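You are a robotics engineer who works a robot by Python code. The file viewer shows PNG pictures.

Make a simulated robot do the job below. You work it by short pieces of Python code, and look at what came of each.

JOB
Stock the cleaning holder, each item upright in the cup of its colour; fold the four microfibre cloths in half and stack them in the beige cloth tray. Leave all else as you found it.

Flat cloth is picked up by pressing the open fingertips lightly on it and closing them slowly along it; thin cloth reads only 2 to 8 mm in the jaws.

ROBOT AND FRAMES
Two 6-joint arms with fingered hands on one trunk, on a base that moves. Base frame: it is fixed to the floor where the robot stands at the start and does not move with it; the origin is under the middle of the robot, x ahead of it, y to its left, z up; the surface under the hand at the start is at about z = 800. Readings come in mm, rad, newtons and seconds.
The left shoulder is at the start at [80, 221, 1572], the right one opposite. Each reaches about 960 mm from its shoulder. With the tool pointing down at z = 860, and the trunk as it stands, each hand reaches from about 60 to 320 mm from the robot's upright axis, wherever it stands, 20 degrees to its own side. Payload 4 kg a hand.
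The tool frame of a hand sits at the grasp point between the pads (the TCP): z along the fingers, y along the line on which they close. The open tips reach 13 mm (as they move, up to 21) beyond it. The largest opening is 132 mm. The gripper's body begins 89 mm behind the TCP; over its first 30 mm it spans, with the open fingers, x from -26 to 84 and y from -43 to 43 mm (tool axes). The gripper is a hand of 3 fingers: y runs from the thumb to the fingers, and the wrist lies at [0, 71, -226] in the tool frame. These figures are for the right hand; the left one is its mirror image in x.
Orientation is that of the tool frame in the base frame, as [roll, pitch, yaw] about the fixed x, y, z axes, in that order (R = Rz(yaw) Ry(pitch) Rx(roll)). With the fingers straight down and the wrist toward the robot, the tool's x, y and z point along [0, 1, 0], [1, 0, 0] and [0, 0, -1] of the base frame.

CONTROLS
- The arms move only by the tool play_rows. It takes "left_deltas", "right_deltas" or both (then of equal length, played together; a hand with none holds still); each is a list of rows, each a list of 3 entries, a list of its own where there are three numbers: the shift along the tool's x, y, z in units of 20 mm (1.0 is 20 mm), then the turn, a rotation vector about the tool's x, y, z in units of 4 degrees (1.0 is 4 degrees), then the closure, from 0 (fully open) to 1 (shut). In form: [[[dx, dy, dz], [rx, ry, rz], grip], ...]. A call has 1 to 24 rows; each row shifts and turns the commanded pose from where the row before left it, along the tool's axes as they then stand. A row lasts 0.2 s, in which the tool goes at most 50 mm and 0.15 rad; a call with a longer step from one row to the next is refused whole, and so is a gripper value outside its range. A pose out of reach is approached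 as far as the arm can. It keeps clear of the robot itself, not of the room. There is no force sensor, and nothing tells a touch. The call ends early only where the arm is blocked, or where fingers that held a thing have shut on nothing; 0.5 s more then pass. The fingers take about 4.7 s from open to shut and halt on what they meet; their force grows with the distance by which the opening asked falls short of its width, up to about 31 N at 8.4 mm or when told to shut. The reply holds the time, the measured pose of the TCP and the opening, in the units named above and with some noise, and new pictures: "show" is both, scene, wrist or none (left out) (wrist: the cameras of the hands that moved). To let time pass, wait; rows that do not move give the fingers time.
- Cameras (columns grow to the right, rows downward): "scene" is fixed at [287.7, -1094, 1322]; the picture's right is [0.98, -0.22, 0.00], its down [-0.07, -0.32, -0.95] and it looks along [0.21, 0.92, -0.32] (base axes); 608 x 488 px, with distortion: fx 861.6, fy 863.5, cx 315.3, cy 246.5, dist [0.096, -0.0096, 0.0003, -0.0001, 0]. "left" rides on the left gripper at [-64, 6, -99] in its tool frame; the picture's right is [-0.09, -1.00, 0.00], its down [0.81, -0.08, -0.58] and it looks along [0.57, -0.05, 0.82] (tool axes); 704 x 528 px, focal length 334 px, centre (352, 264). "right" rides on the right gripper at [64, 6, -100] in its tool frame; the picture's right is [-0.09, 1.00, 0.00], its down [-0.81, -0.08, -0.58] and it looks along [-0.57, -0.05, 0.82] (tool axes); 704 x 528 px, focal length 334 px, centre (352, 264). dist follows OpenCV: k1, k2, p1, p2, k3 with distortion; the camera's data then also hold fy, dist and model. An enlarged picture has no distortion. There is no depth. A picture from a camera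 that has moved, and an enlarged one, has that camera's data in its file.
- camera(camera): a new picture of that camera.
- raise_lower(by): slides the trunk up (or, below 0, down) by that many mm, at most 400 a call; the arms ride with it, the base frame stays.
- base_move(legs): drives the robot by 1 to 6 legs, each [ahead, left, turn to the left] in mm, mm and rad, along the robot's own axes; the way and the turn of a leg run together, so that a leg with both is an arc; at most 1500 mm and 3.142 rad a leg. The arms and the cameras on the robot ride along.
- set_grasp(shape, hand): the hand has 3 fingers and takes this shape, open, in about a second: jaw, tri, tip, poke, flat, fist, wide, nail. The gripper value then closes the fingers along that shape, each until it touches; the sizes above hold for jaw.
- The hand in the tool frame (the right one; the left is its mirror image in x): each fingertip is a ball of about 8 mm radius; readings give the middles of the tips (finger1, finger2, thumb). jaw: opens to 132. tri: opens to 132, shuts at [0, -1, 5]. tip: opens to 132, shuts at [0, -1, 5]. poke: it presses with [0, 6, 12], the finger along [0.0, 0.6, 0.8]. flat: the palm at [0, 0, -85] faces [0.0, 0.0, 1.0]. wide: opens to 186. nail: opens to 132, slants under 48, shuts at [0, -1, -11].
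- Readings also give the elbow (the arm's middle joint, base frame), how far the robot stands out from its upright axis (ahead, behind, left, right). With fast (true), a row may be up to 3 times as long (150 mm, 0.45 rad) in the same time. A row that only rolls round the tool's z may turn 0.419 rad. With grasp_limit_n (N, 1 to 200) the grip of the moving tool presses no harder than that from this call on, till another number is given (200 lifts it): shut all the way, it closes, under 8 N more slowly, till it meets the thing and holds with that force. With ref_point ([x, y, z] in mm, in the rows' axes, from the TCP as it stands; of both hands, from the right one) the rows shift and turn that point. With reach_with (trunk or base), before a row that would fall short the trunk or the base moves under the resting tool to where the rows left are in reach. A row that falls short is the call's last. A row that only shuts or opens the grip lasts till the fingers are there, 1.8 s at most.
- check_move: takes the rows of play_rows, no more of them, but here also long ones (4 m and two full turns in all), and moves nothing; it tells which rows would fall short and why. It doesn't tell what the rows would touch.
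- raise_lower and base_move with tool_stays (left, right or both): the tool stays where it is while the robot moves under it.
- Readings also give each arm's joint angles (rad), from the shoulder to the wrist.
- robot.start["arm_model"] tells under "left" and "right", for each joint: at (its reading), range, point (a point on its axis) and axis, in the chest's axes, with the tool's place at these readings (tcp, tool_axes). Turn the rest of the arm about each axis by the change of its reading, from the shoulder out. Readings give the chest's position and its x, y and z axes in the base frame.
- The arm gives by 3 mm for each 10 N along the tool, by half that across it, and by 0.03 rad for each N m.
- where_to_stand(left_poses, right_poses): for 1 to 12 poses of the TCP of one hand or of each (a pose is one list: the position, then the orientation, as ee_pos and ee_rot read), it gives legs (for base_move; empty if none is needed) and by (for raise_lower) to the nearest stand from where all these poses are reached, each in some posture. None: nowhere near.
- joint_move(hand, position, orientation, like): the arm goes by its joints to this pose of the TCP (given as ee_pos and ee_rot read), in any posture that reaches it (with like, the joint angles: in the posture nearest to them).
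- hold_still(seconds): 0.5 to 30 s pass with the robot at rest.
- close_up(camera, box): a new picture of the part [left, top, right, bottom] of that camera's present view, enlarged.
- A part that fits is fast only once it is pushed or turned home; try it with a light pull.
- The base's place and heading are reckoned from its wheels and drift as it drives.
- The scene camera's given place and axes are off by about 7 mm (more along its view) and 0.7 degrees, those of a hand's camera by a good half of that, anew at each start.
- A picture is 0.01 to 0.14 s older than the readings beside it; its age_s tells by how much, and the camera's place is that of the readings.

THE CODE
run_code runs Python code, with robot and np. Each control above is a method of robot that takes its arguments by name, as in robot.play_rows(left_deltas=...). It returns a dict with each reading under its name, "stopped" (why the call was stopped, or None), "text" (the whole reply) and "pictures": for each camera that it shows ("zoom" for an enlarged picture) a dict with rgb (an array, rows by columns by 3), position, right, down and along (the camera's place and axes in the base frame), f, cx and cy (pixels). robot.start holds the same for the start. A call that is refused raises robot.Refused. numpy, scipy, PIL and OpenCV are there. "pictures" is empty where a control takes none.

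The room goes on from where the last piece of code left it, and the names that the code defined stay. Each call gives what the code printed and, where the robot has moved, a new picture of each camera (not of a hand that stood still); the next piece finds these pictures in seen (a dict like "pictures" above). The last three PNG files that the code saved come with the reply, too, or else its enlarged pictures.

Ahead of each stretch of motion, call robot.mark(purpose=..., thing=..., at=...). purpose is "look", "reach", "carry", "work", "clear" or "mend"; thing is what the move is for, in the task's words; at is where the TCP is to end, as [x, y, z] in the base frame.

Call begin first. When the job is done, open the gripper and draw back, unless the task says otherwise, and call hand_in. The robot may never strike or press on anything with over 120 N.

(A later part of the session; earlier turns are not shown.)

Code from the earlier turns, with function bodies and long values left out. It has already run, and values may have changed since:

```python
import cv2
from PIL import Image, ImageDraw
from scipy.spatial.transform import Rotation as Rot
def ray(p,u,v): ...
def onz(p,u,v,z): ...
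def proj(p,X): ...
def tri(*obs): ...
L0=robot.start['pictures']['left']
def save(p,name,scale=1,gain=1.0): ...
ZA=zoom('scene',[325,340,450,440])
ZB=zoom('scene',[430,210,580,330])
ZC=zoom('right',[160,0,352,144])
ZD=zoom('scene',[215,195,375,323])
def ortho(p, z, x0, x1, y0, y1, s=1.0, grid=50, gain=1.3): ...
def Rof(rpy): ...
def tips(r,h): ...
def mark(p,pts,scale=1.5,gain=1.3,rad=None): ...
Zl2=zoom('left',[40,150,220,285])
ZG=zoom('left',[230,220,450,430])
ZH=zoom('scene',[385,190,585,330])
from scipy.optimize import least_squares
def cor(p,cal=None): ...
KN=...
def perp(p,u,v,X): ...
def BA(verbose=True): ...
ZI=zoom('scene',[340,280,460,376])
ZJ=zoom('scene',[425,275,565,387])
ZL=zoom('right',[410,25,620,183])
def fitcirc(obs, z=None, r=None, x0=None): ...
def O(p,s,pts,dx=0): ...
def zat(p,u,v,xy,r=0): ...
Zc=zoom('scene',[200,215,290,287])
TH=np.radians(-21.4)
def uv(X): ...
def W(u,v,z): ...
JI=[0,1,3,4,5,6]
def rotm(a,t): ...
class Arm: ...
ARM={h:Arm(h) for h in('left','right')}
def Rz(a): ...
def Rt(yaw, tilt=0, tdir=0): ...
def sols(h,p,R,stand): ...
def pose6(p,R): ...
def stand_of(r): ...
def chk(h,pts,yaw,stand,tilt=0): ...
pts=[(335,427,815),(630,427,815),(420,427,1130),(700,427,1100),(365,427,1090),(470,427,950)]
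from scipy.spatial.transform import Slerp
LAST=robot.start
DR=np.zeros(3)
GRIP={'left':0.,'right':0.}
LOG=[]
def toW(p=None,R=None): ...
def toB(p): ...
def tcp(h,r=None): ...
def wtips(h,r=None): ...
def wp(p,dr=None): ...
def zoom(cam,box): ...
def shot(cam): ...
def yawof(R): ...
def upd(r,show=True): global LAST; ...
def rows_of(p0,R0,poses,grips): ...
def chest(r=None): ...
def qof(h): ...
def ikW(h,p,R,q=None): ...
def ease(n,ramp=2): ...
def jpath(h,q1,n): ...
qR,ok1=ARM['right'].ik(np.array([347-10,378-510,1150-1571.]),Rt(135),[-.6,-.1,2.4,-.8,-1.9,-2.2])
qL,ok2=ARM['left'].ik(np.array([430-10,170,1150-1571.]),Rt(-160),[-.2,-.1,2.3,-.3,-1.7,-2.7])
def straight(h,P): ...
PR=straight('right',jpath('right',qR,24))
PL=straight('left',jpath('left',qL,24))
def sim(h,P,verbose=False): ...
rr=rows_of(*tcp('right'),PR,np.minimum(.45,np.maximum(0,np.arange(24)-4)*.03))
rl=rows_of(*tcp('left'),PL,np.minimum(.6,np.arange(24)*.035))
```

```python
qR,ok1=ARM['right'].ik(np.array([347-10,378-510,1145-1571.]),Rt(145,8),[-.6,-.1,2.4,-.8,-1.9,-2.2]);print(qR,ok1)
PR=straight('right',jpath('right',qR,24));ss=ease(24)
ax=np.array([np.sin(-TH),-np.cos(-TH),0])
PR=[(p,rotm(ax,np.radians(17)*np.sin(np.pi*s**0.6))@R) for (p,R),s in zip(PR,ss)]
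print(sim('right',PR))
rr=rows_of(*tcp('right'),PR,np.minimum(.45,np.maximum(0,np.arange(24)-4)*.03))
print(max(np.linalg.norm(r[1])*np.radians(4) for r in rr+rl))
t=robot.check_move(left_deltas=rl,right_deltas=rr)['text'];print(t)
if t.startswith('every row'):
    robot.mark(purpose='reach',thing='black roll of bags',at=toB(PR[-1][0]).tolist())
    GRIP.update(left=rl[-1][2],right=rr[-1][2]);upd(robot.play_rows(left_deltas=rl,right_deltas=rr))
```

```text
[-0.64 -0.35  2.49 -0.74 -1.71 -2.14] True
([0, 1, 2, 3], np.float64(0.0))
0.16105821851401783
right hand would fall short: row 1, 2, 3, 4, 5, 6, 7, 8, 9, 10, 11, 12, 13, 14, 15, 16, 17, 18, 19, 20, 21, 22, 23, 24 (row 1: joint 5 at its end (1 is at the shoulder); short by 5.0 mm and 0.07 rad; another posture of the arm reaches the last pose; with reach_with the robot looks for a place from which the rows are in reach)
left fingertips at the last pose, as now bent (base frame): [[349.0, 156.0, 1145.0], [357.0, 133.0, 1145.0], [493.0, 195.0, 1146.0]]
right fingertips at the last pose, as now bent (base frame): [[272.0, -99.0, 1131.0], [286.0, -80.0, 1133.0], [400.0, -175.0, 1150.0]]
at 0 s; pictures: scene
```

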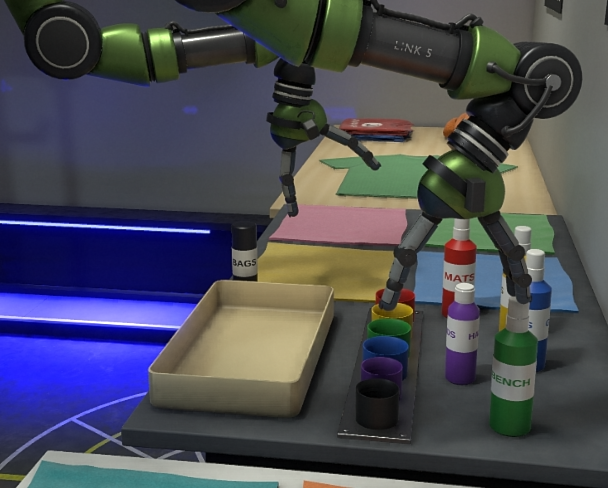

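```python
def jpath(h,q1,n,bump=None):
    q0=qof(h);c,C=chest();p0,R0=tcp(h);x0,Rm0=ARM[h].fk(q0);off=p0-(c+C@x0);Ro=R0@(C@Rm0).T;out=[]
    for s in ease(n):
        x,R=ARM[h].fk(q0+(q1-q0)*s+(bump(s) if bump else 0));out.append((c+C@x+off*(1-s),Rot.from_rotvec(Rot.from_matrix(Ro).as_rotvec()*(1-s)).as_matrix()@C@R))
    return out
qR,ok1=ARM['right'].ik(np.array([365-10,372-510,1140-1571.]),Rt(145,3),[-.6,-.1,2.4,-.8,-1.9,-2.2]);print(qR,ok1)
PR=jpath('right',qR,24,lambda s:np.array([.12*np.sin(np.pi*s),.06*np.sin(np.pi*s**.8),0,0,.13*np.sin(np.pi*s**.6),0]))
print(sim('right',PR,True))
rr=rows_of(*tcp('right'),PR,np.minimum(.45,np.maximum(0,np.arange(24)-4)*.03))
mx=max(np.linalg.norm(r[1])*np.radians(4) for r in rr+rl);print(mx)
t=robot.check_move(left_deltas=rl,right_deltas=rr)['text'];print(t)
```

```text
[-0.53 -0.26  2.43 -0.66 -1.74 -2.25] True
0 [690. -18. 986.] 23 [ 0.04  0.02 -1.  ] [ 0.08  0.81  0.49 -0.06 -1.95 -0.11] True
1 [702.  -9. 987.] 27 [ 0.09  0.07 -0.99] [ 0.07  0.79  0.56 -0.08 -1.92 -0.17] True
2 [714.   4. 991.] 33 [ 0.15  0.13 -0.98] [ 0.06  0.74  0.66 -0.11 -1.89 -0.27] True
3 [720.  16. 995.] 39 [ 0.2   0.18 -0.96] [ 0.05  0.7   0.76 -0.14 -1.86 -0.37] True
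4 [ 721.   26. 1001.] 45 [ 0.22  0.23 -0.95] [ 0.03  0.65  0.85 -0.16 -1.84 -0.47] True
5 [ 719.   36. 1006.] 52 [ 0.24  0.27 -0.93] [ 0.02  0.61  0.94 -0.19 -1.82 -0.57] True
6 [ 713.   45. 1012.] 59 [ 0.24  0.31 -0.92] [ 0.    0.56  1.03 -0.22 -1.81 -0.67] True
7 [ 703.   53. 1017.] 67 [ 0.23  0.34 -0.91] [-0.01  0.52  1.12 -0.25 -1.8  -0.77] True
8 [ 691.   60. 1023.] 74 [ 0.22  0.36 -0.91] [-0.03  0.47  1.21 -0.27 -1.79 -0.87] True
9 [ 676.   66. 1028.] 81 [ 0.2   0.38 -0.9 ] [-0.05  0.42  1.3  -0.3  -1.78 -0.97] True
10 [ 658.   71. 1033.] 89 [ 0.18  0.39 -0.9 ] [-0.08  0.37  1.39 -0.33 -1.77 -1.07] True
11 [ 638.   75. 1039.] 96 [ 0.15  0.39 -0.91] [-0.11  0.32  1.48 -0.36 -1.77 -1.17] True
12 [ 616.   78. 1044.] 103 [ 0.13  0.38 -0.91] [-0.13  0.27  1.57 -0.38 -1.76 -1.27] True
13 [ 593.   79. 1050.] 110 [ 0.1   0.37 -0.92] [-0.17  0.22  1.66 -0.41 -1.76 -1.37] True
14 [ 568.   78. 1056.] 117 [ 0.08  0.35 -0.93] [-0.2   0.17  1.74 -0.44 -1.75 -1.47] True
15 [ 543.   75. 1063.] 123 [ 0.05  0.32 -0.95] [-0.24  0.12  1.83 -0.47 -1.75 -1.57] True
16 [ 517.   71. 1071.] 130 [ 0.03  0.29 -0.96] [-0.27  0.06  1.92 -0.5  -1.75 -1.67] True
17 [ 492.   64. 1079.] 136 [ 0.02  0.25 -0.97] [-0.32  0.01  2.01 -0.52 -1.75 -1.77] True
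18 [ 467.   55. 1089.] 142 [ 0.01  0.21 -0.98] [-0.36 -0.05  2.09 -0.55 -1.75 -1.87] True
19 [ 444.   45. 1100.] 149 [ 0.01  0.16 -0.99] [-0.4  -0.1   2.18 -0.58 -1.75 -1.96] True
20 [ 422.   32. 1112.] 155 [ 0.01  0.11 -0.99] [-0.45 -0.16  2.27 -0.61 -1.75 -2.06] True
21 [ 401.   17. 1126.] 161 [ 0.03  0.06 -1.  ] [-0.49 -0.21  2.36 -0.63 -1.74 -2.16] True
22 [ 389.    7. 1135.] 165 [ 0.04  0.03 -1.  ] [-0.52 -0.25  2.41 -0.65 -1.74 -2.23] True
23 [ 384.    2. 1139.] 166 [ 0.05  0.02 -1.  ] [-0.53 -0.26  2.43 -0.66 -1.74 -2.25] True
([], np.float64(0.05))
0.13549251865063727
every row is in reach
left fingertips at the last pose, as now bent (base frame): [[349.0, 156.0, 1145.0], [357.0, 133.0, 1145.0], [493.0, 195.0, 1146.0]]
right fingertips at the last pose, as now bent (base frame): [[289.0, -105.0, 1132.0], [303.0, -85.0, 1132.0], [418.0, -181.0, 1139.0]]
at 0 s; pictures: scene
```

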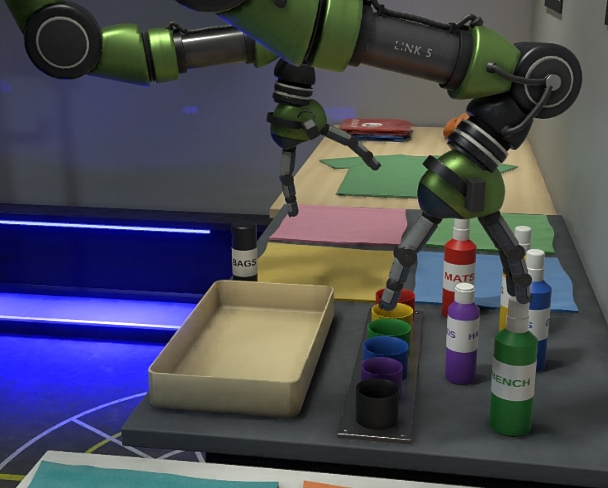

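```python
def base_to(u,v,hd=0.,**k):
    x,y,h=LAST['robot x, y, heading'];T=toB((u,v,0));t=np.radians(hd)+TH-DR[2]-h
    d=Rz(-h)[:2,:2]@(T[:2]-[x,y])
    if abs(t)>1e-4:
        s,c=np.sin(t)/t,(1-np.cos(t))/t;d=np.linalg.solve([[s,-c],[c,s]],d)
    print('leg',d,t)
    return upd(robot.base_move(legs=[[float(d[0]),float(d[1]),float(t)]],**k))
robot.mark(purpose='reach',thing='black roll of bags',at=toB((365,372,1140)).tolist())
GRIP.update(left=rl[-1][2],right=rr[-1][2]);r=upd(robot.play_rows(left_deltas=rl,right_deltas=rr,show='both'))
P1={c:dict(p,cam=c,dr=DR.copy()) for c,p in r['pictures'].items()};S1=r
print(r['stands out'],r['right_fingertips'],r['left_fingertips'])
save(P1['right'],'a.png',1.5,1.5);save(P1['left'],'b.png',1.5,1.5)
```

```text
left [ 331.4  312.1 1149.6] yaw -138.6 z [-0.003, 0.0, -1.0] w 52.2 q [-0.27 -0.12  2.36 -0.38 -1.63 -2.67]
right [ 382.4    2.  1140.1] yaw 166.1 z [0.048, 0.02, -0.999] w 72.0 q [-0.54 -0.27  2.44 -0.67 -1.75 -2.24]
t 6.2 chest [1.7, -0.0, 1571.4] base [0.45 0.5 ] 21.46
[490.0, 290.0, 310.0, 330.0] [[12.0, 44.0, 5.7], [-12.1, 43.5, 4.9], [0.2, -45.1, 4.0]] [[-11.3, 34.1, 6.0], [11.6, 33.9, 6.9], [0.0, -36.0, 4.0]]
at 6 s; pictures: scene, right, left, a.png, b.png
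```

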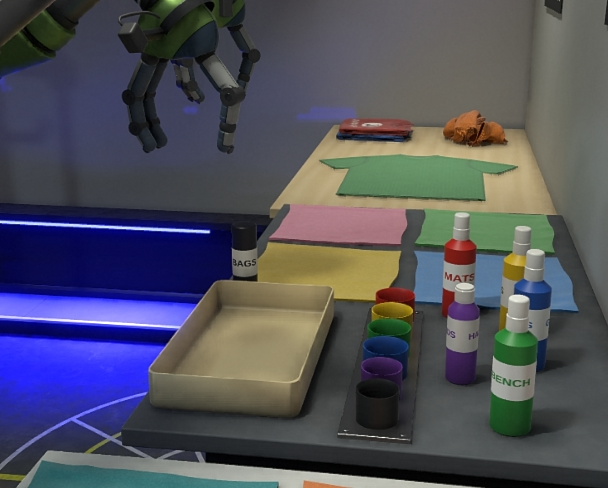

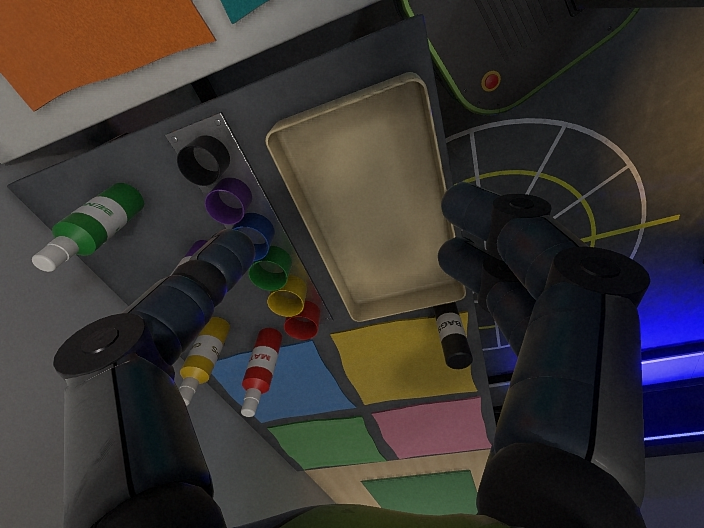

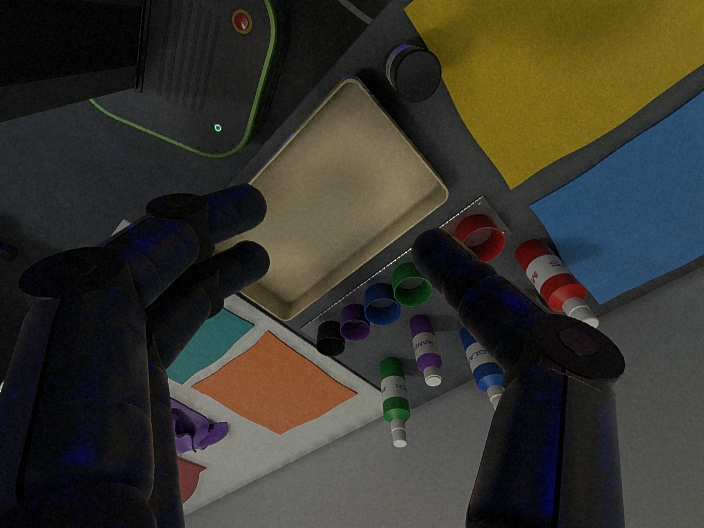

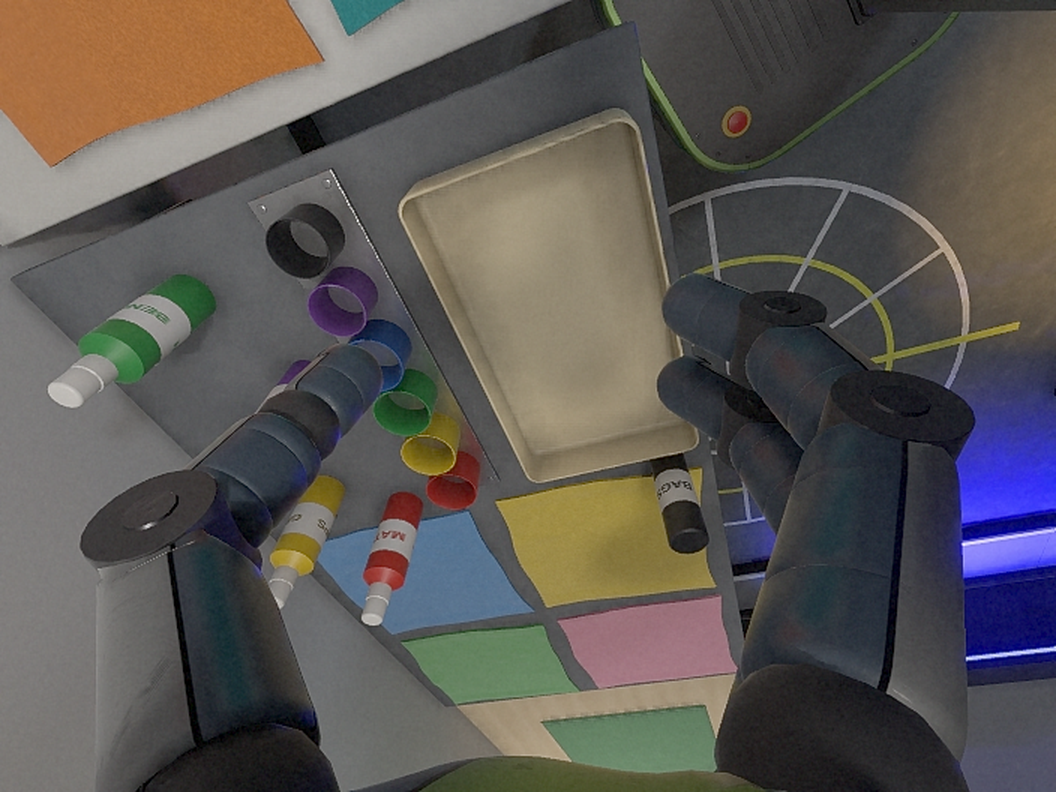

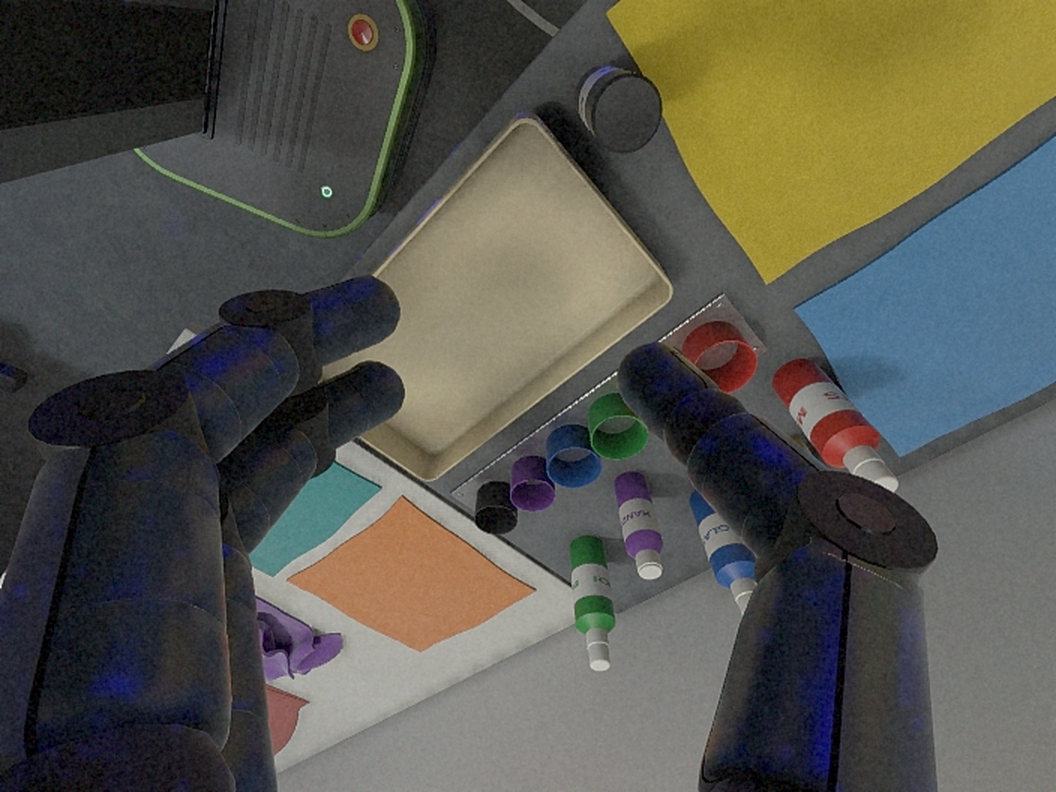

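```python
A1=zoom('right',[150,100,290,205]);A2=zoom('right',[210,280,410,430]);A3=zoom('right',[400,290,520,460])
B1=zoom('left',[460,175,620,335]);B2=zoom('left',[290,300,450,450]);B3=zoom('left',[340,0,470,110])
def grid(ps,name,gain=1.6,cols=2):
    ims=[np.clip(255*((p['rgb'] if isinstance(p,dict) else p)/255.)**(1/gain),0,255).astype(np.uint8) for p in ps]
    ims=[np.pad(i,((0,528-i.shape[0]),(0,704-i.shape[1]),(0,0))) for i in ims]
    while len(ims)%cols:ims.append(ims[0]*0)
    Image.fromarray(np.vstack([np.hstack(ims[i:i+cols]) for i in range(0,len(ims),cols)])).save(name)
grid([A1,A2,A3,B1],'a.png');
C1=zoom('scene',[110,80,260,170]);C2=zoom('scene',[400,200,590,330])
grid([B2,B3,C1,C2],'b.png')
```

```text
at 6 s; pictures: a.png, b.png
```

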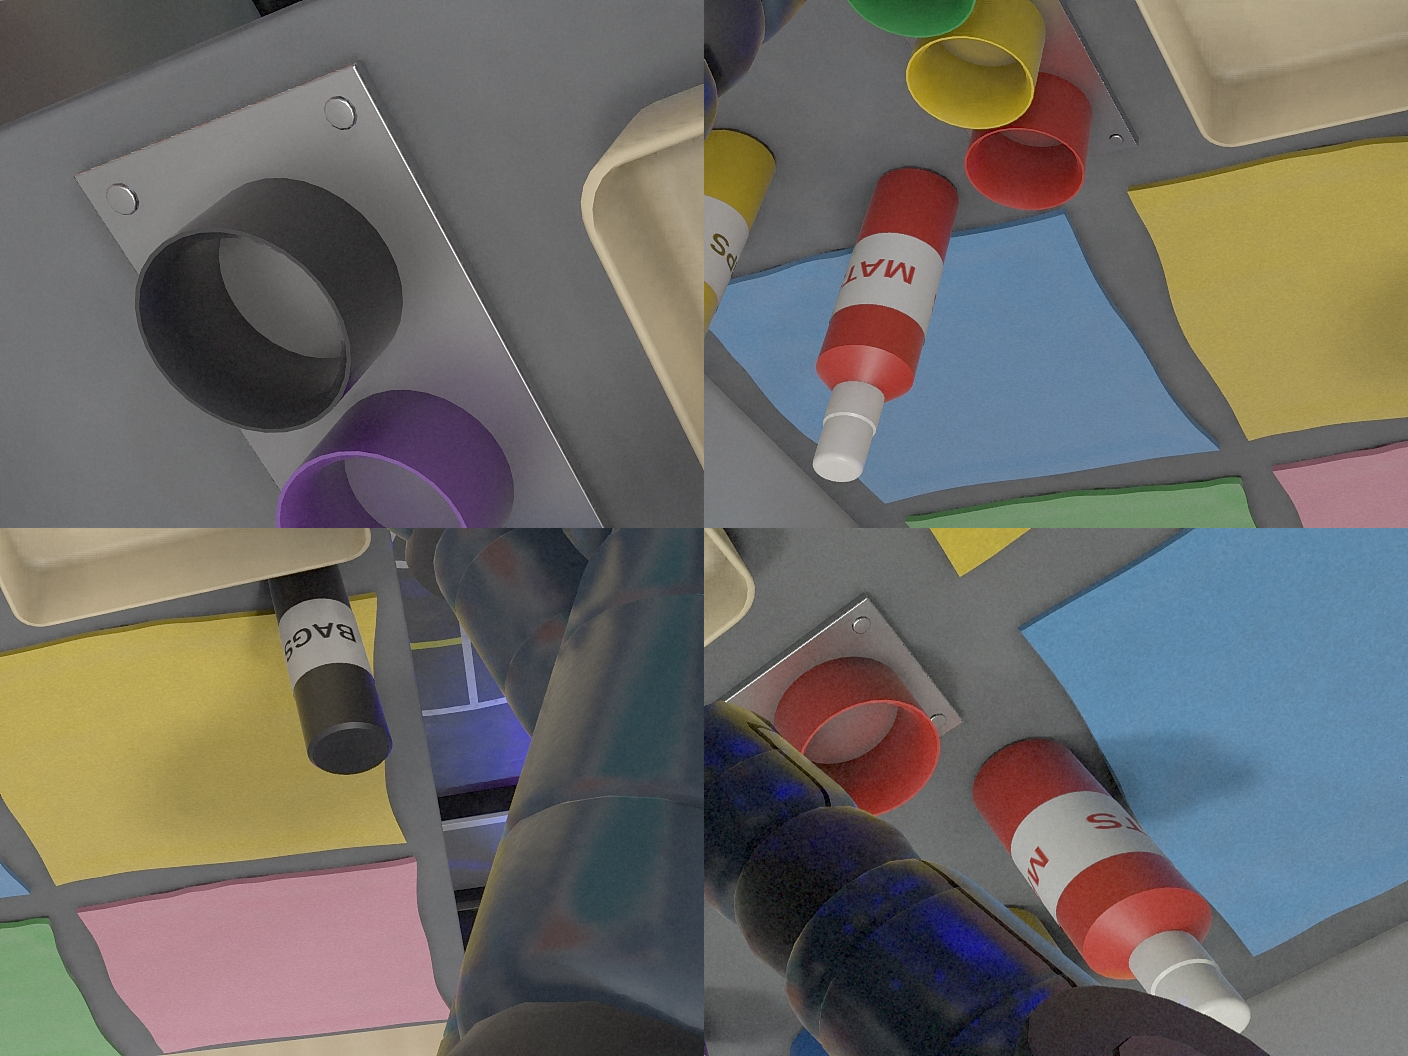

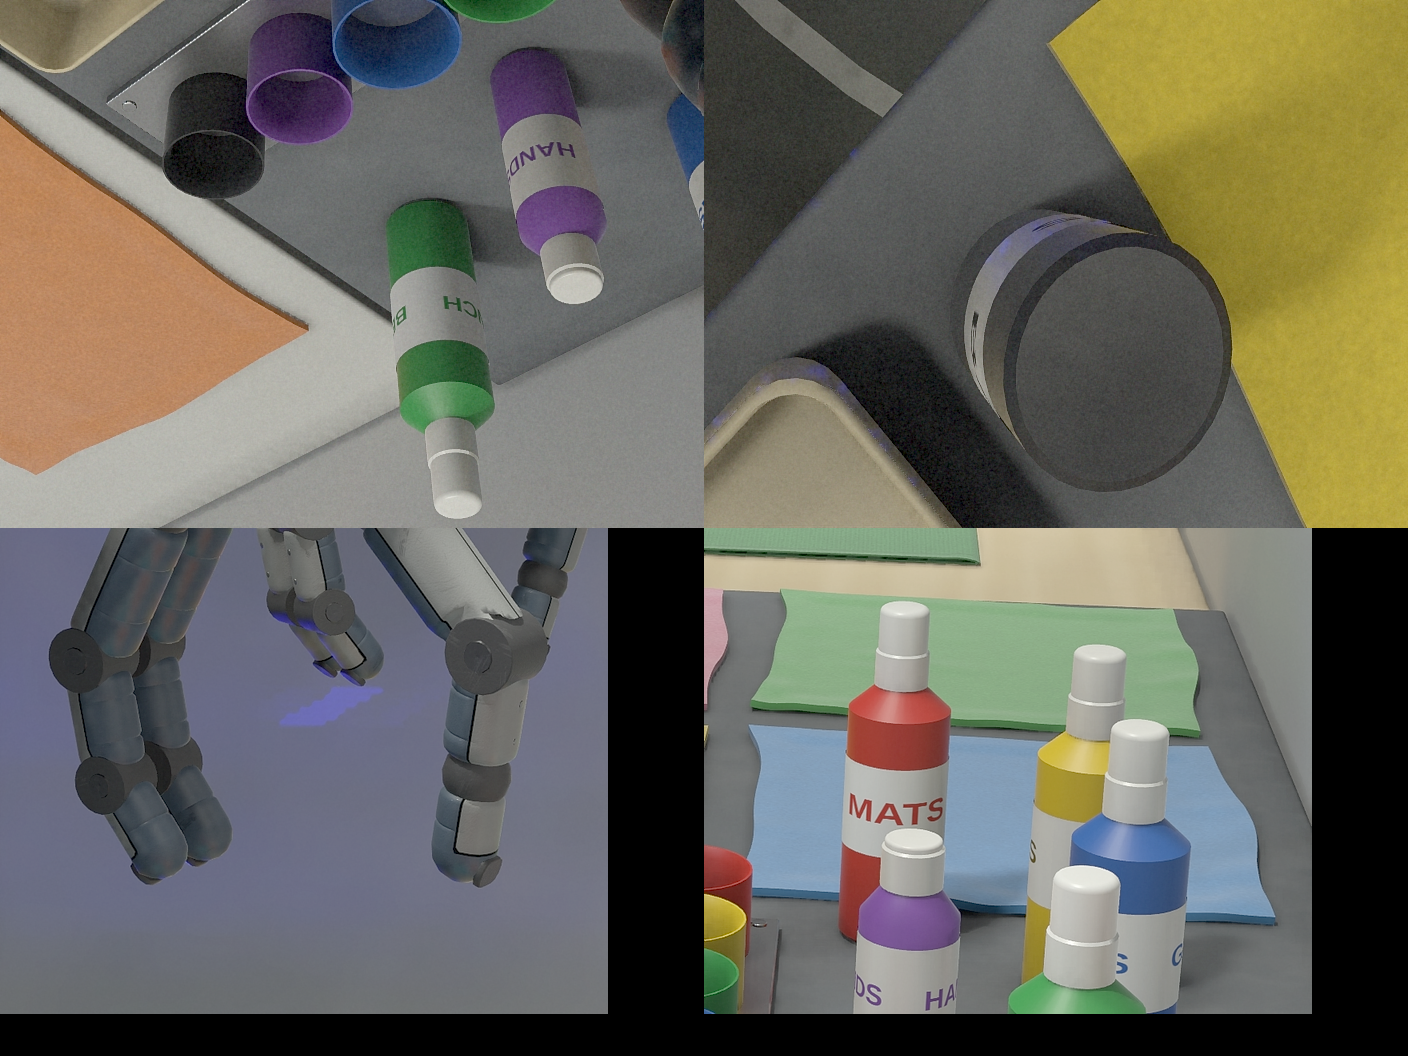

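```python
def G_(p,u,v,k): return (p,u-704*(k%2),v-528*(k//2))
LMO={
'screwA':[(ZA,154/1.5,653/1.5),(ZC,184/1.3,371/1.3),G_(A1,339,113,0),G_(B2,130,105,0)],
'screwB':[(ZA,568/1.5,686/1.5),(ZC,602/1.3,498/1.3),G_(A1,121,199,0)],
'screwC':[G_(A2,1116,138,1),G_(B1,861,625,3)],
'screwD':[(ZI,586/1.5,245/1.5),G_(B1,937,722,3)],
'plA':[(ZA,90/1.5,682/1.5),(ZC,128/1.3,410/1.3),G_(A1,356,66,0),G_(B2,108,102,0)],
'plB':[(ZA,619/1.5,722/1.5),(ZC,647/1.3,565/1.3),G_(A1,76,177,0)],
'plC':[(ZI,224/1.5,212/1.5),G_(B1,866,599,3),G_(A2,1135,145,1)],
'plD':[(ZI,631/1.5,235/1.5),G_(B1,961,724,3)],
'yel_fr':[(L0,618/1.6,66/1.6),G_(A2,1128,191,1),G_(B1,960,577,3)],
'yel_fl':[(ZG,260/1.3,128/1.3),G_(A2,1249,440,1),G_(A3,56,885,2)],
'yel_nl':[(ZD,302/1.5,268/1.5),(ZG,795/1.3,596/1.3),G_(A3,407,842,2)],
'yel_nr':[G_(A3,377,597,2),G_(B3,1048,44,1)],
'blu_nr':[G_(A2,1064,215,1),G_(B1,1022,632,3),(L0,539/1.6,34/1.6)],
'blu_nl':[G_(A2,1219,449,1),(ZG,211/1.3,100/1.3),G_(C2,749,725,3)],
'blu_fl':[(ZB,773/1.5,289/1.5),(L0,191/1.6,214/1.6),G_(A2,886,503,1)],
'blu_fr':[(ZB,897/1.5,610/1.5),G_(B1,1253,956,3)],
'grn_fr':[(ZB,756/1.5,258/1.5),(Zl2,1022-704,540-528),G_(A2,906,522,1)],
'grn_nr':[G_(C2,752,702,3),(ZG,186/1.3,173/1.3),G_(A2,1240,484,1)],
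'pnk_nr':[(ZD,307/1.5,243/1.5),(ZG,763/1.3,629/1.3),G_(A3,416,863,2)],
'pnk_fr':[(ZG,240/1.3,203/1.3),G_(A3,79,913,2)],
'pnk_fl':[(ZH,95/1.5,129/1.5),(ZG,133/1.3,482/1.3),G_(A3,163,1052,2)],
'red':[G_(A2,838,466,1),G_(C2,905,608,3)],
'green':[G_(B2,458,505,0),G_(C2,1087,877,3),(ZL,708/1.3,516/1.3)],
'purple':[G_(B2,575,287,0),(ZJ,264/1.5,73/1.5)],
'black':[G_(A3,349,750,2),G_(B3,1120,366,1),(Zc,384/1.3,81/1.3)],
}
TIE=list(LMO.values())
T1=tips(S1,'right');KN=KN[:11]+[(C1,160,850-528,T1[0]),(C1,205,836-528,T1[1]),(C1,461,857-528,T1[2])]
BA(False)
LM={}
for n,t in LMO.items():
    X,e=tri(*[(wp(p),u,v) for p,u,v in t]);LM[n]=X;print(n,X.round(1),e)
for p,u,v,X in KN:print(p['cam'],perp(cor(p),u,v,X))
```

```text
scene [ 3.67 -5.65  5.16] [0.74, -0.37, -0.01]
right [ 1.5   1.68 -7.47] [0.02, 0.33, 0.09]
left [ 4.27  1.08 -1.65] [0.16, -0.01, 0.0]
screwA [563.1 -18.3 807.8] [0.1, 0.2, 0.2, 0.2]
screwB [629.1 -18.2 807.9] [0.2, 0.2, 0.1]
screwC [562.5 352.8 806.6] [0.2, 0.2]
screwD [628.4 352.9 807.5] [0.1, 0.1]
plA [554.1 -26.4 806.4] [0.2, 0.4, 0.3, 0.5]
plB [637.7 -26.5 806.8] [0.1, 0.0, 0.2]
plC [553.5 360.5 807. ] [0.6, 0.3, 0.8]
plD [637.2 360.4 807.2] [0.1, 0.1]
yel_fr [572.2 395.4 805.5] [0.5, 0.3, 0.5]
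yel_fl [585.3 657.7 804.2] [0.2, 0.1, 0.3]
yel_nl [322.6 668.7 806.6] [0.4, 0.1, 0.5]
yel_nr [310.2 410.6 806.8] [0.3, 0.3]
blu_nr [614.2 402.7 806.3] [0.3, 0.3, 0.5]
blu_nl [607.9 661.1 805.8] [0.3, 0.2, 0.2]
blu_fl [870.8 664.6 805. ] [0.4, 0.6, 0.8]
blu_fr [876.1 404.9 805.2] [0.2, 0.2]
grn_fr [868.8 693.7 805.3] [0.3, 0.3, 0.4]
grn_nr [607.6 707.1 805.8] [0.4, 0.3, 0.7]
pnk_nr [319.2 693.6 808.3] [0.3, 0.3, 0.4]
pnk_fr [580.1 699.7 805.3] [0.2, 0.2]
pnk_fl [574.9 953.  806.3] [0.1, 0.7, 0.6]
red [689.6 366.8 964. ] [0.8, 0.8]
green [752.2  31.1 964.7] [0.5, 0.2, 0.4]
purple [694.5 146.5 932.2] [0.1, 0.1]
black [348.1 377.3 930.2] [0.8, 0.4, 0.6]
scene [-0.62  0.62  1.01]
scene [-0.23  0.32  0.97]
scene [ 0.68 -0.37 -0.72]
scene [ 0.07 -0.23 -0.46]
scene [ 0.39 -0.2  -0.03]
right [ 0.09 -0.42  0.19]
right [ 0.2   0.67 -0.22]
right [-0.59 -0.23 -0.19]
left [-0.08  1.13  0.57]
left [-0.09 -0.3  -0.46]
left [-0.01  0.27  0.33]
scene [-0.77 -0.3  -1.58]
scene [0.47 0.05 0.37]
scene [0.89 0.16 1.23]
at 6 s; pictures: none, as the robot has not moved
```

```python
IT=dict(black=LM['black'][:2],purple=LM['purple'][:2],green=LM['green'][:2],red=LM['red'][:2],
        yellow=onz(wp(C2),1100-704,654-528,964.3)[:2],blue=onz(wp(C2),1139-704,728-528,964.3)[:2])
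CUP={n:np.array([595.7,167.3+61.35*(i-2.5)]) for i,n in enumerate(['black','purple','blue','green','yellow','red'])}
print(IT,CUP)
D1=zoom('right',[330,0,660,200]);D2=zoom('left',[60,0,400,255]);D3=zoom('scene',[0,340,260,488]);D4=zoom('right',[0,0,420,200])
grid([D1,D2,D3,D4],'a.png',2.2)
# base outline on its deck, from both hand cameras
print('stop button',tri((wp(P1['right']),491,81),(wp(P1['left']),242,21)))
zb_=tri((wp(P1['right']),491,81),(wp(P1['left']),242,21))[0][2]-15
for u,v in[(95,102),(150,130),(222,156),(245,142),(262,85),(274,30),(268,0)]:print('L',onz(wp(P1['left']),u,v,zb_))
for u,v in[(405,0),(432,50),(460,103),(485,113),(520,100),(600,42),(638,10)]:print('R',onz(wp(P1['right']),u,v,zb_))
```

```text
{'black': array([348.09, 377.28]), 'purple': array([694.48, 146.49]), 'green': array([752.24,  31.09]), 'red': array([689.65, 366.81]), 'yellow': array([774.99, 306.74]), 'blue': array([783.74, 203.78])} {'black': array([595.7 ,  13.93]), 'purple': array([595.7 ,  75.28]), 'blue': array([595.7 , 136.62]), 'green': array([595.7 , 197.98]), 'yellow': array([595.7 , 259.33]), 'red': array([595.7 , 320.68])}
stop button (array([ 90.94, 178.18, 258.36]), [1.2, 1.2])
L [ -82.58 -267.78  243.36]
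L [  57.29 -226.11  243.36]
L [ 242.05 -138.07  243.36]
L [264.74 -54.3  243.36]
L [206.55 100.26 243.36]
L [151.76 218.04 243.36]
L [104.89 253.27 243.36]
R [261.04 -54.23 243.36]
R [220.49  64.12 243.36]
R [172.06 209.58 243.36]
R [110.89 257.03 243.36]
R [ 19.21 253.35 243.36]
R [-169.2   180.03  243.36]
R [-245.8   140.51  243.36]
at 6 s; pictures: a.png
```

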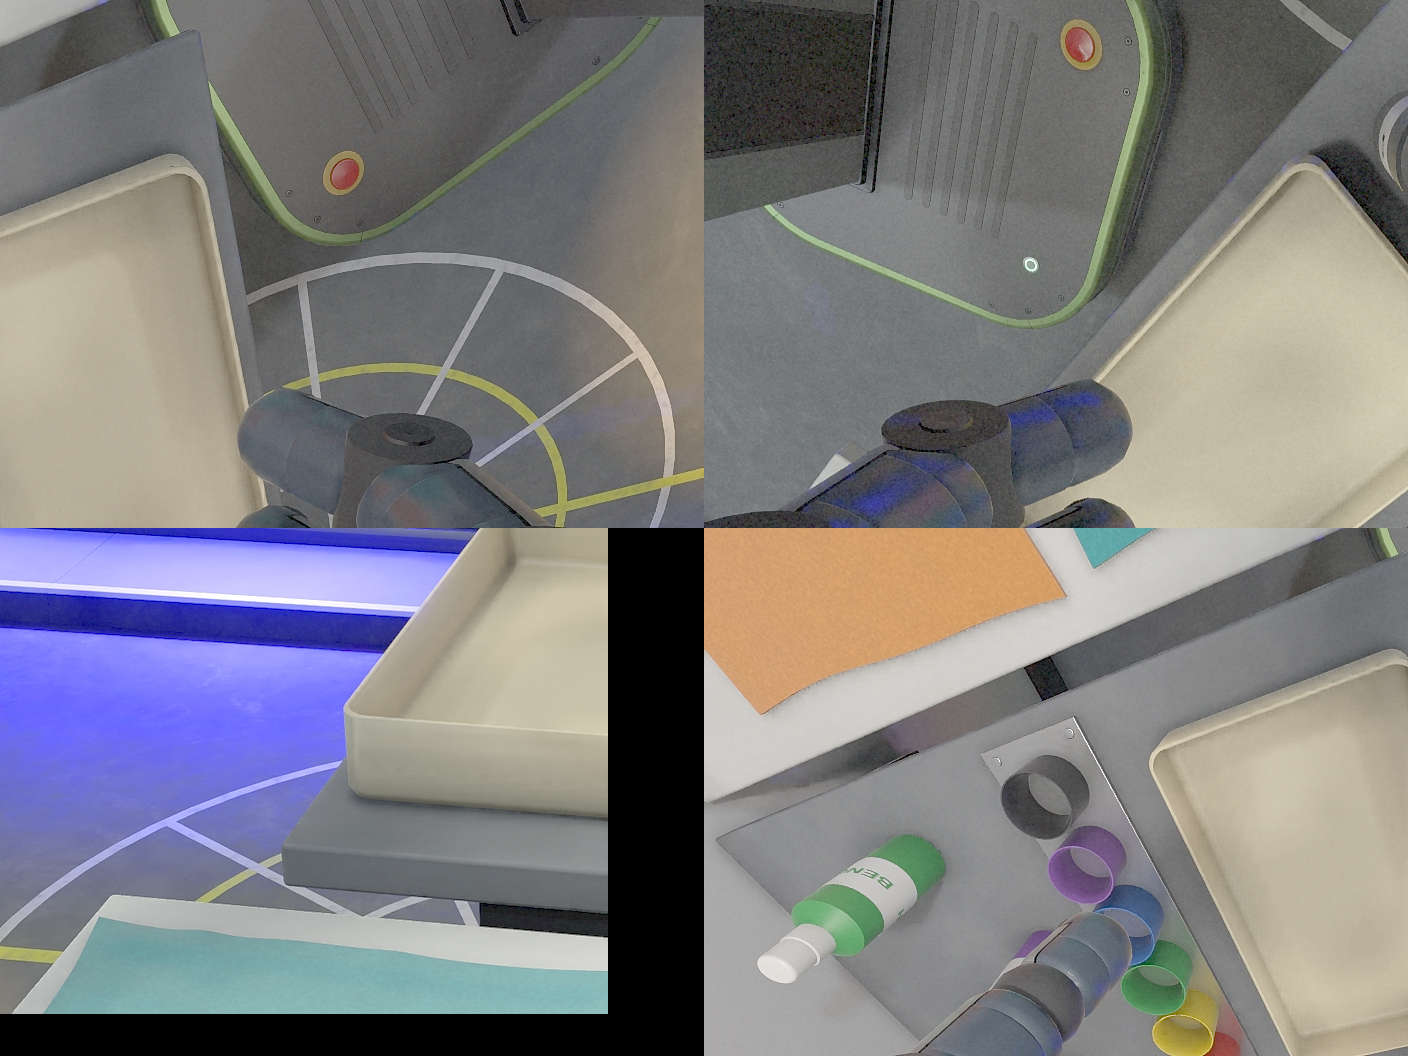

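```python
robot.mark(purpose='reach',thing='black roll of bags',at=toB((370,372,1140)).tolist())
r=base_to(15,510)
PR2=shot('right');PL2=shot('left');PS2=shot('scene')
def lmk(p,names=None,scale=1.5,gain=1.6,extra=[]):
    q=wp(p);pts=[X for n,X in LM.items() if (names is None or n in names) and (X-q['position'])@q['along']>20]
    return mark(q,pts+list(extra),scale,gain)
save(lmk(PR2),'a.png');save(lmk(PL2),'b.png');save(mark(wp(PS2),np.vstack([wtips('right'),wtips('left')]),rad=8),'c.png')
```

```text
leg [109.78 500.81] -0.3745004599267865
left [ 449.5  679.1 1149.5] yaw -160.9 z [-0.004, 0.001, -1.0] w 52.2 q [-0.27 -0.12  2.36 -0.38 -1.63 -2.67]
right [ 379.2  372.9 1140.2] yaw 143.8 z [0.051, -0.0, -0.999] w 72.0 q [-0.54 -0.27  2.44 -0.67 -1.75 -2.24]
t 9.8 chest [213.1, 471.2, 1571.4] base [ 22.76 513.08] -0.77
at 10 s; pictures: scene, right, left, a.png, b.png, c.png
```

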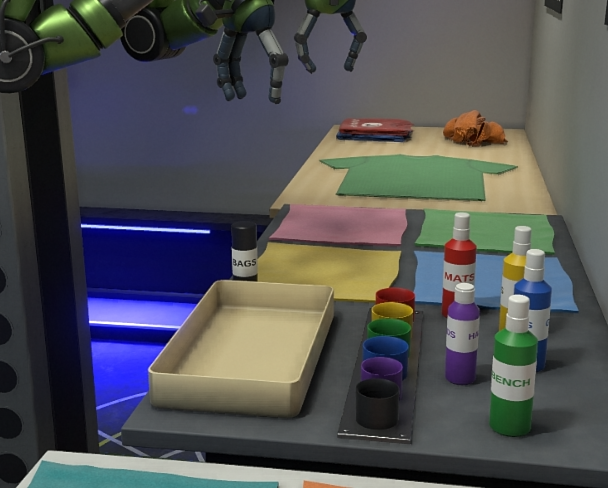

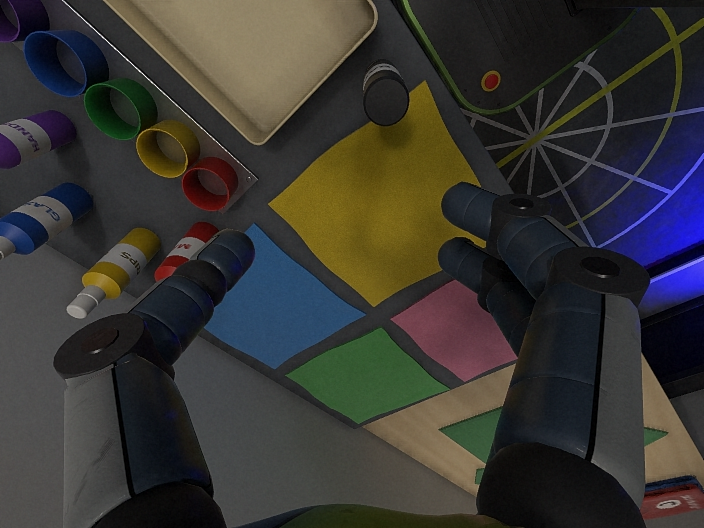

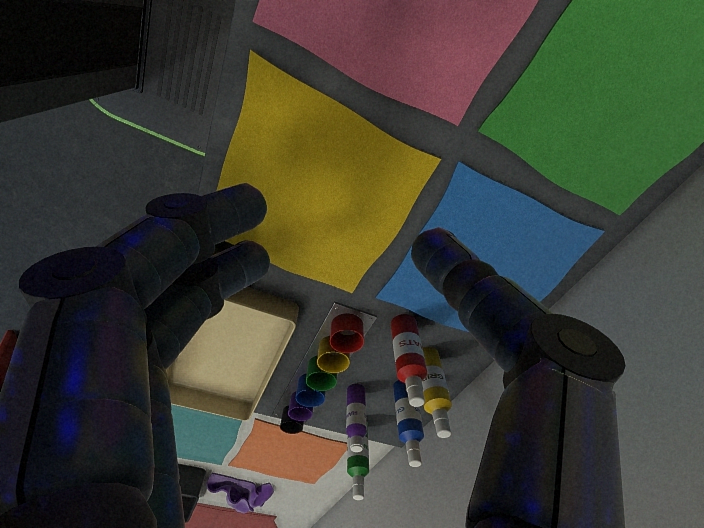

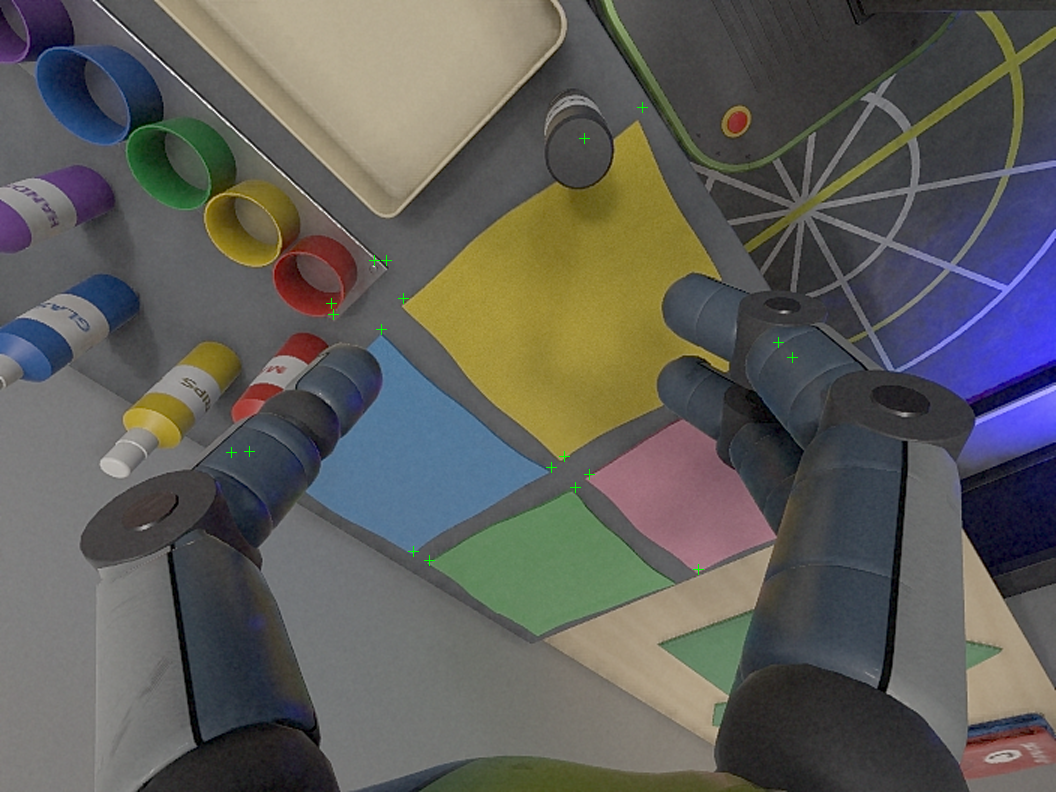

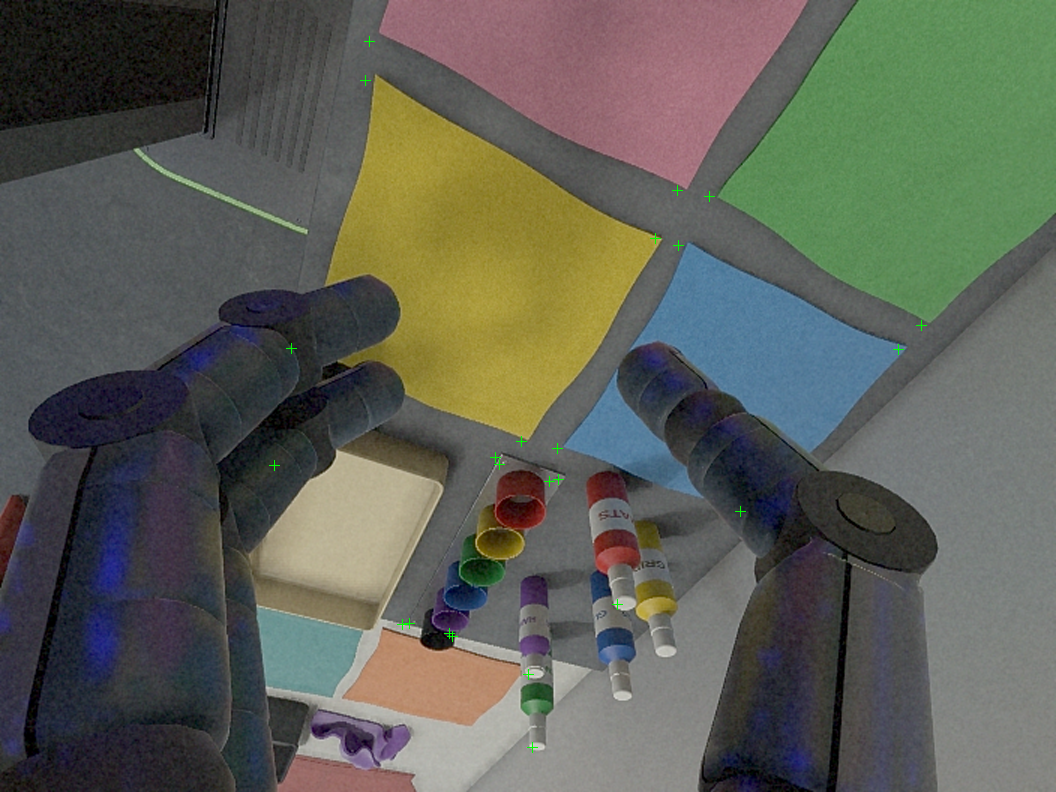

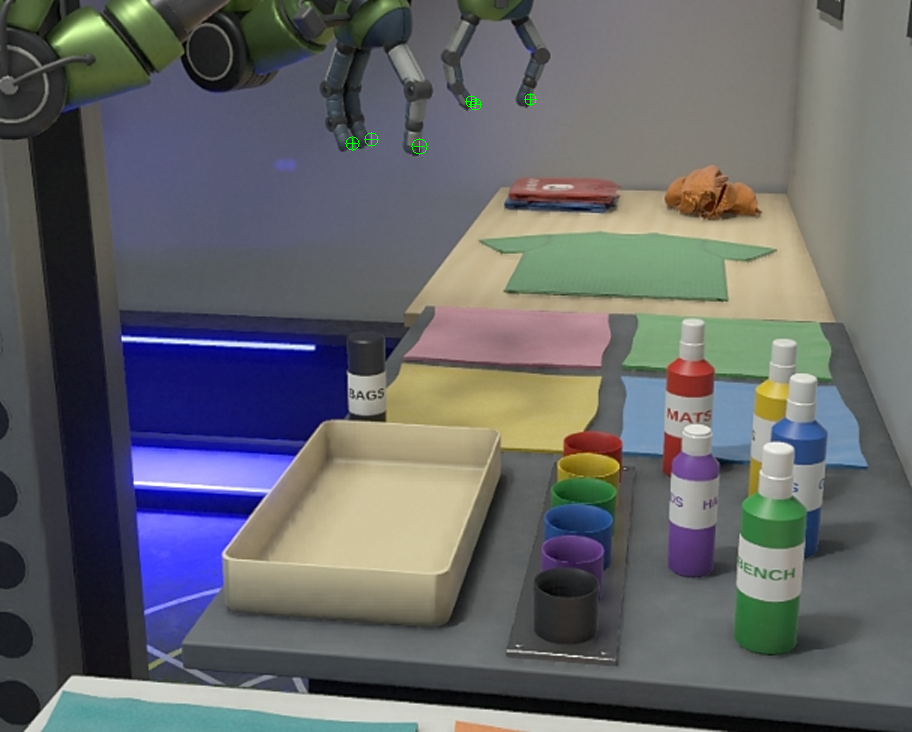

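```python
def fitDR(obs,setit=True):
    global DR
    def res(x):
        d=x*[1,1,.001];return np.concatenate([perp(wp(p,d),u,v,np.array(X,float)) for p,u,v,X in obs])
    s=least_squares(res,DR*[1,1,1000],loss='soft_l1');d=s.x*[1,1,.001]
    print('DR',d[:2],round(np.degrees(d[2]),2),'res',np.linalg.norm(s.fun.reshape(-1,3),axis=1))
    if setit:
        DR=d
        for o in obs:o[0]['dr']=d.copy()
    return d
ob=[(PR2,u/1.5,v/1.5,LM[n]) for n,(u,v) in dict(yel_nr=(639,123),yel_fr=(403,307),yel_fl=(561,460),blu_nr=(381,336),blu_nl=(547,470),blu_fl=(413,552),grn_nr=(572,492),pnk_fr=(586,479),black=(579,149),plC=(387,268)).items()]
ob+=[(PL2,u/1.5,v/1.5,LM[n]) for n,(u,v) in dict(yel_nl=(375,75),yel_fl=(661,240),yel_fr=(529,439),blu_nl=(688,243),blu_nr=(564,446),blu_fl=(905,347),pnk_fr=(687,187),grn_nr=(719,196),pnk_nr=(380,34),red=(624,602),green=(538,745),purple=(535,672)).items()]
fitDR(ob)
print('yellow',tri((wp(PR2),115/1.5,467/1.5),(wp(PL2),666/1.5,651/1.5),(wp(C2),1100-704,654-528)))
print('blue',tri((wp(PL2),622/1.5,694/1.5),(wp(C2),1139-704,728-528)))
print(tcp('right')[0],tcp('left')[0])
```

```text
DR [-6.21 -5.88] 0.06 res [2.24 1.19 1.67 0.42 3.65 2.85 0.85 0.52 2.85 1.09 1.21 4.52 1.07 0.14 0.89 1.62 0.43 1.9  1.94 0.86 1.53 1.72]
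yellow (array([775.23, 308.65, 963.87]), [0.4, 0.6, 0.2])
blue (array([783.36, 203.82, 963.9 ]), [0.5, 0.5])
[ 372.58  367.39 1140.2 ] [ 442.54  673.74 1149.5 ]
at 10 s; pictures: none, as the robot has not moved
```

```python
IT['yellow']=np.array([775.2,308.5]);IT['blue']=np.array([783.4,203.8])
def curve(p0,R0,g0,wps,step=35,rstep=.12,n=None,ramp=2):
    """wps: list of (pos,R,grip,blend radius); rounded polyline, eased"""
    P=[np.array(p0,float)]+[np.array(w[0],float) for w in wps];Rs=[R0]+[w[1] for w in wps];gs=[g0]+[w[2] for w in wps];bl=[0]+[w[3] if len(w)>3 else 0 for w in wps]
    L=[np.linalg.norm(P[i+1]-P[i]) for i in range(len(wps))]
    cost=[max(L[i]/(wps[i][4] if len(wps[i])>4 else step),Rot.from_matrix(Rs[i].T@Rs[i+1]).magnitude()/rstep,abs(gs[i+1]-gs[i])/.045,1e-3) for i in range(len(wps))]
    T=np.r_[0,np.cumsum(cost)];sl=Slerp(T,Rot.from_matrix(np.array(Rs)))
    lin=lambda t:np.array([np.interp(t,T,[p[k] for p in P]) for k in range(3)])
    def pos(t):
        for i in range(1,len(P)-1):
            b=min(bl[i],L[i-1]*.5,L[i]*.5)
            if b<=0:continue
            ta,tb=T[i]-cost[i-1]*b/L[i-1],T[i]+cost[i]*b/L[i]
            if ta<t<tb:
                s=.5*(t-ta)/(T[i]-ta) if t<T[i] else .5+.5*(t-T[i])/(tb-T[i]);return (1-s)**2*lin(ta)+2*s*(1-s)*P[i]+s*s*lin(tb)
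        return lin(t)
    if n is None:
        n=1
        while np.diff(np.r_[0,ease(n,ramp)]).max()*T[-1]>1.0001:n+=1
    ts=np.minimum(ease(n,ramp)*T[-1],T[-1])
    return [(pos(t),sl(t).as_matrix()) for t in ts],[float(np.interp(t,T,gs)) for t in ts]
CMD={}
def start_pose(h):
    return tcp(h)
def go(plan,purpose,thing,dry=False,show='both',n=None,step=35,ramp=2,**kw):
    """plan: {hand: waypoints}"""
    st={h:start_pose(h) for h in plan}
    if n is None:n=max(len(curve(*st[h],GRIP[h],w,step,ramp=ramp)[0]) for h,w in plan.items())
    C={h:curve(*st[h],GRIP[h],w,step,n=n,ramp=ramp) for h,w in plan.items()}
    rows={h:rows_of(*st[h],*C[h]) for h in plan}
    for h in plan:
        b,m=sim(h,C[h][0])
        if b or m<.08 or dry:print(h,'rows',n,'bad',b,'margin',m)
        if b and not dry:raise RuntimeError('model says out of reach')
    if n<=24:
        t=robot.check_move(**{h+'_deltas':rows[h] for h in plan})['text']
        if not t.startswith('every row'):
            print(t)
            if not dry:raise RuntimeError('check failed')
    if dry:return C
    h0='right' if 'right' in plan else 'left'
    robot.mark(purpose=purpose,thing=thing,at=toB(C[h0][0][-1][0]).round(1).tolist())
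    k=int(np.ceil(n/24));m=int(np.ceil(n/k))
    for i in range(0,n,m):
        r=robot.play_rows(**{h+'_deltas':rows[h][i:i+m] for h in plan},show=show if i+m>=n else 'none',**kw)
        for h in plan:GRIP[h]=rows[h][min(n,i+m)-1][2]
        upd(r,show=(i+m>=n) or bool(r['stopped']))
        if r['stopped']:break
    return r
def grip(g,purpose,thing,extra=0,show='none',**kw):
    h0='right' if 'right' in g else 'left'
    robot.mark(purpose=purpose,thing=thing,at=LAST[h0+'_ee_pos'])
    r=robot.play_rows(**{h+'_deltas':[[[0,0,0],[0,0,0],float(x)]]*(1+extra) for h,x in g.items()},show=show,**kw);GRIP.update(g);return upd(r)
def gw(w): return 1-w/131.5
def circ(c,z,r,n=24): return [np.array([c[0]+r*np.cos(a),c[1]+r*np.sin(a),z]) for a in np.linspace(0,2*np.pi,n,endpoint=False)]
def dots(p,pts,scale=1.,gain=1.6,col=(0,255,0),im=None):
    q=wp(p)
    if im is None:
        im=np.clip(255*(p['rgb']/255.)**(1/gain),0,255).astype(np.uint8)
        im=cv2.resize(im,None,fx=scale,fy=scale,interpolation=cv2.INTER_CUBIC)
    for X in pts:
        if (np.array(X)-q['position'])@q['along']<10:continue
        u,v=(proj(q,X)+.5)*scale
        if abs(u)<1e4 and abs(v)<1e4:cv2.circle(im,(int(round(u)),int(round(v))),1,col,-1)
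    return im
robot.mark(purpose='reach',thing='black roll of bags',at=toB((372,367,980)).tolist())
upd(robot.raise_lower(by=-160))
p=shot('right');save(dots(p,circ(IT['black'],930,17.5)+circ(IT['black'],928,20)+list(LM.values())+sum([circ(c,847,30) for c in CUP.values()],[]),1.5),'a.png')
```

```text
left [442.5 672.7 990.6] yaw -161.0 z [-0.002, 0.001, -1.0] w 52.2 q [-0.27 -0.12  2.36 -0.38 -1.64 -2.67]
right [372.5 366.5 981.4] yaw 143.9 z [0.052, 0.001, -0.999] w 72.0 q [-0.54 -0.27  2.44 -0.67 -1.75 -2.24]
t 12.3 chest [212.5, 470.0, 1411.6] base [ 15.99 507.22] -0.71
at 12 s; pictures: scene, right, left, a.png
```

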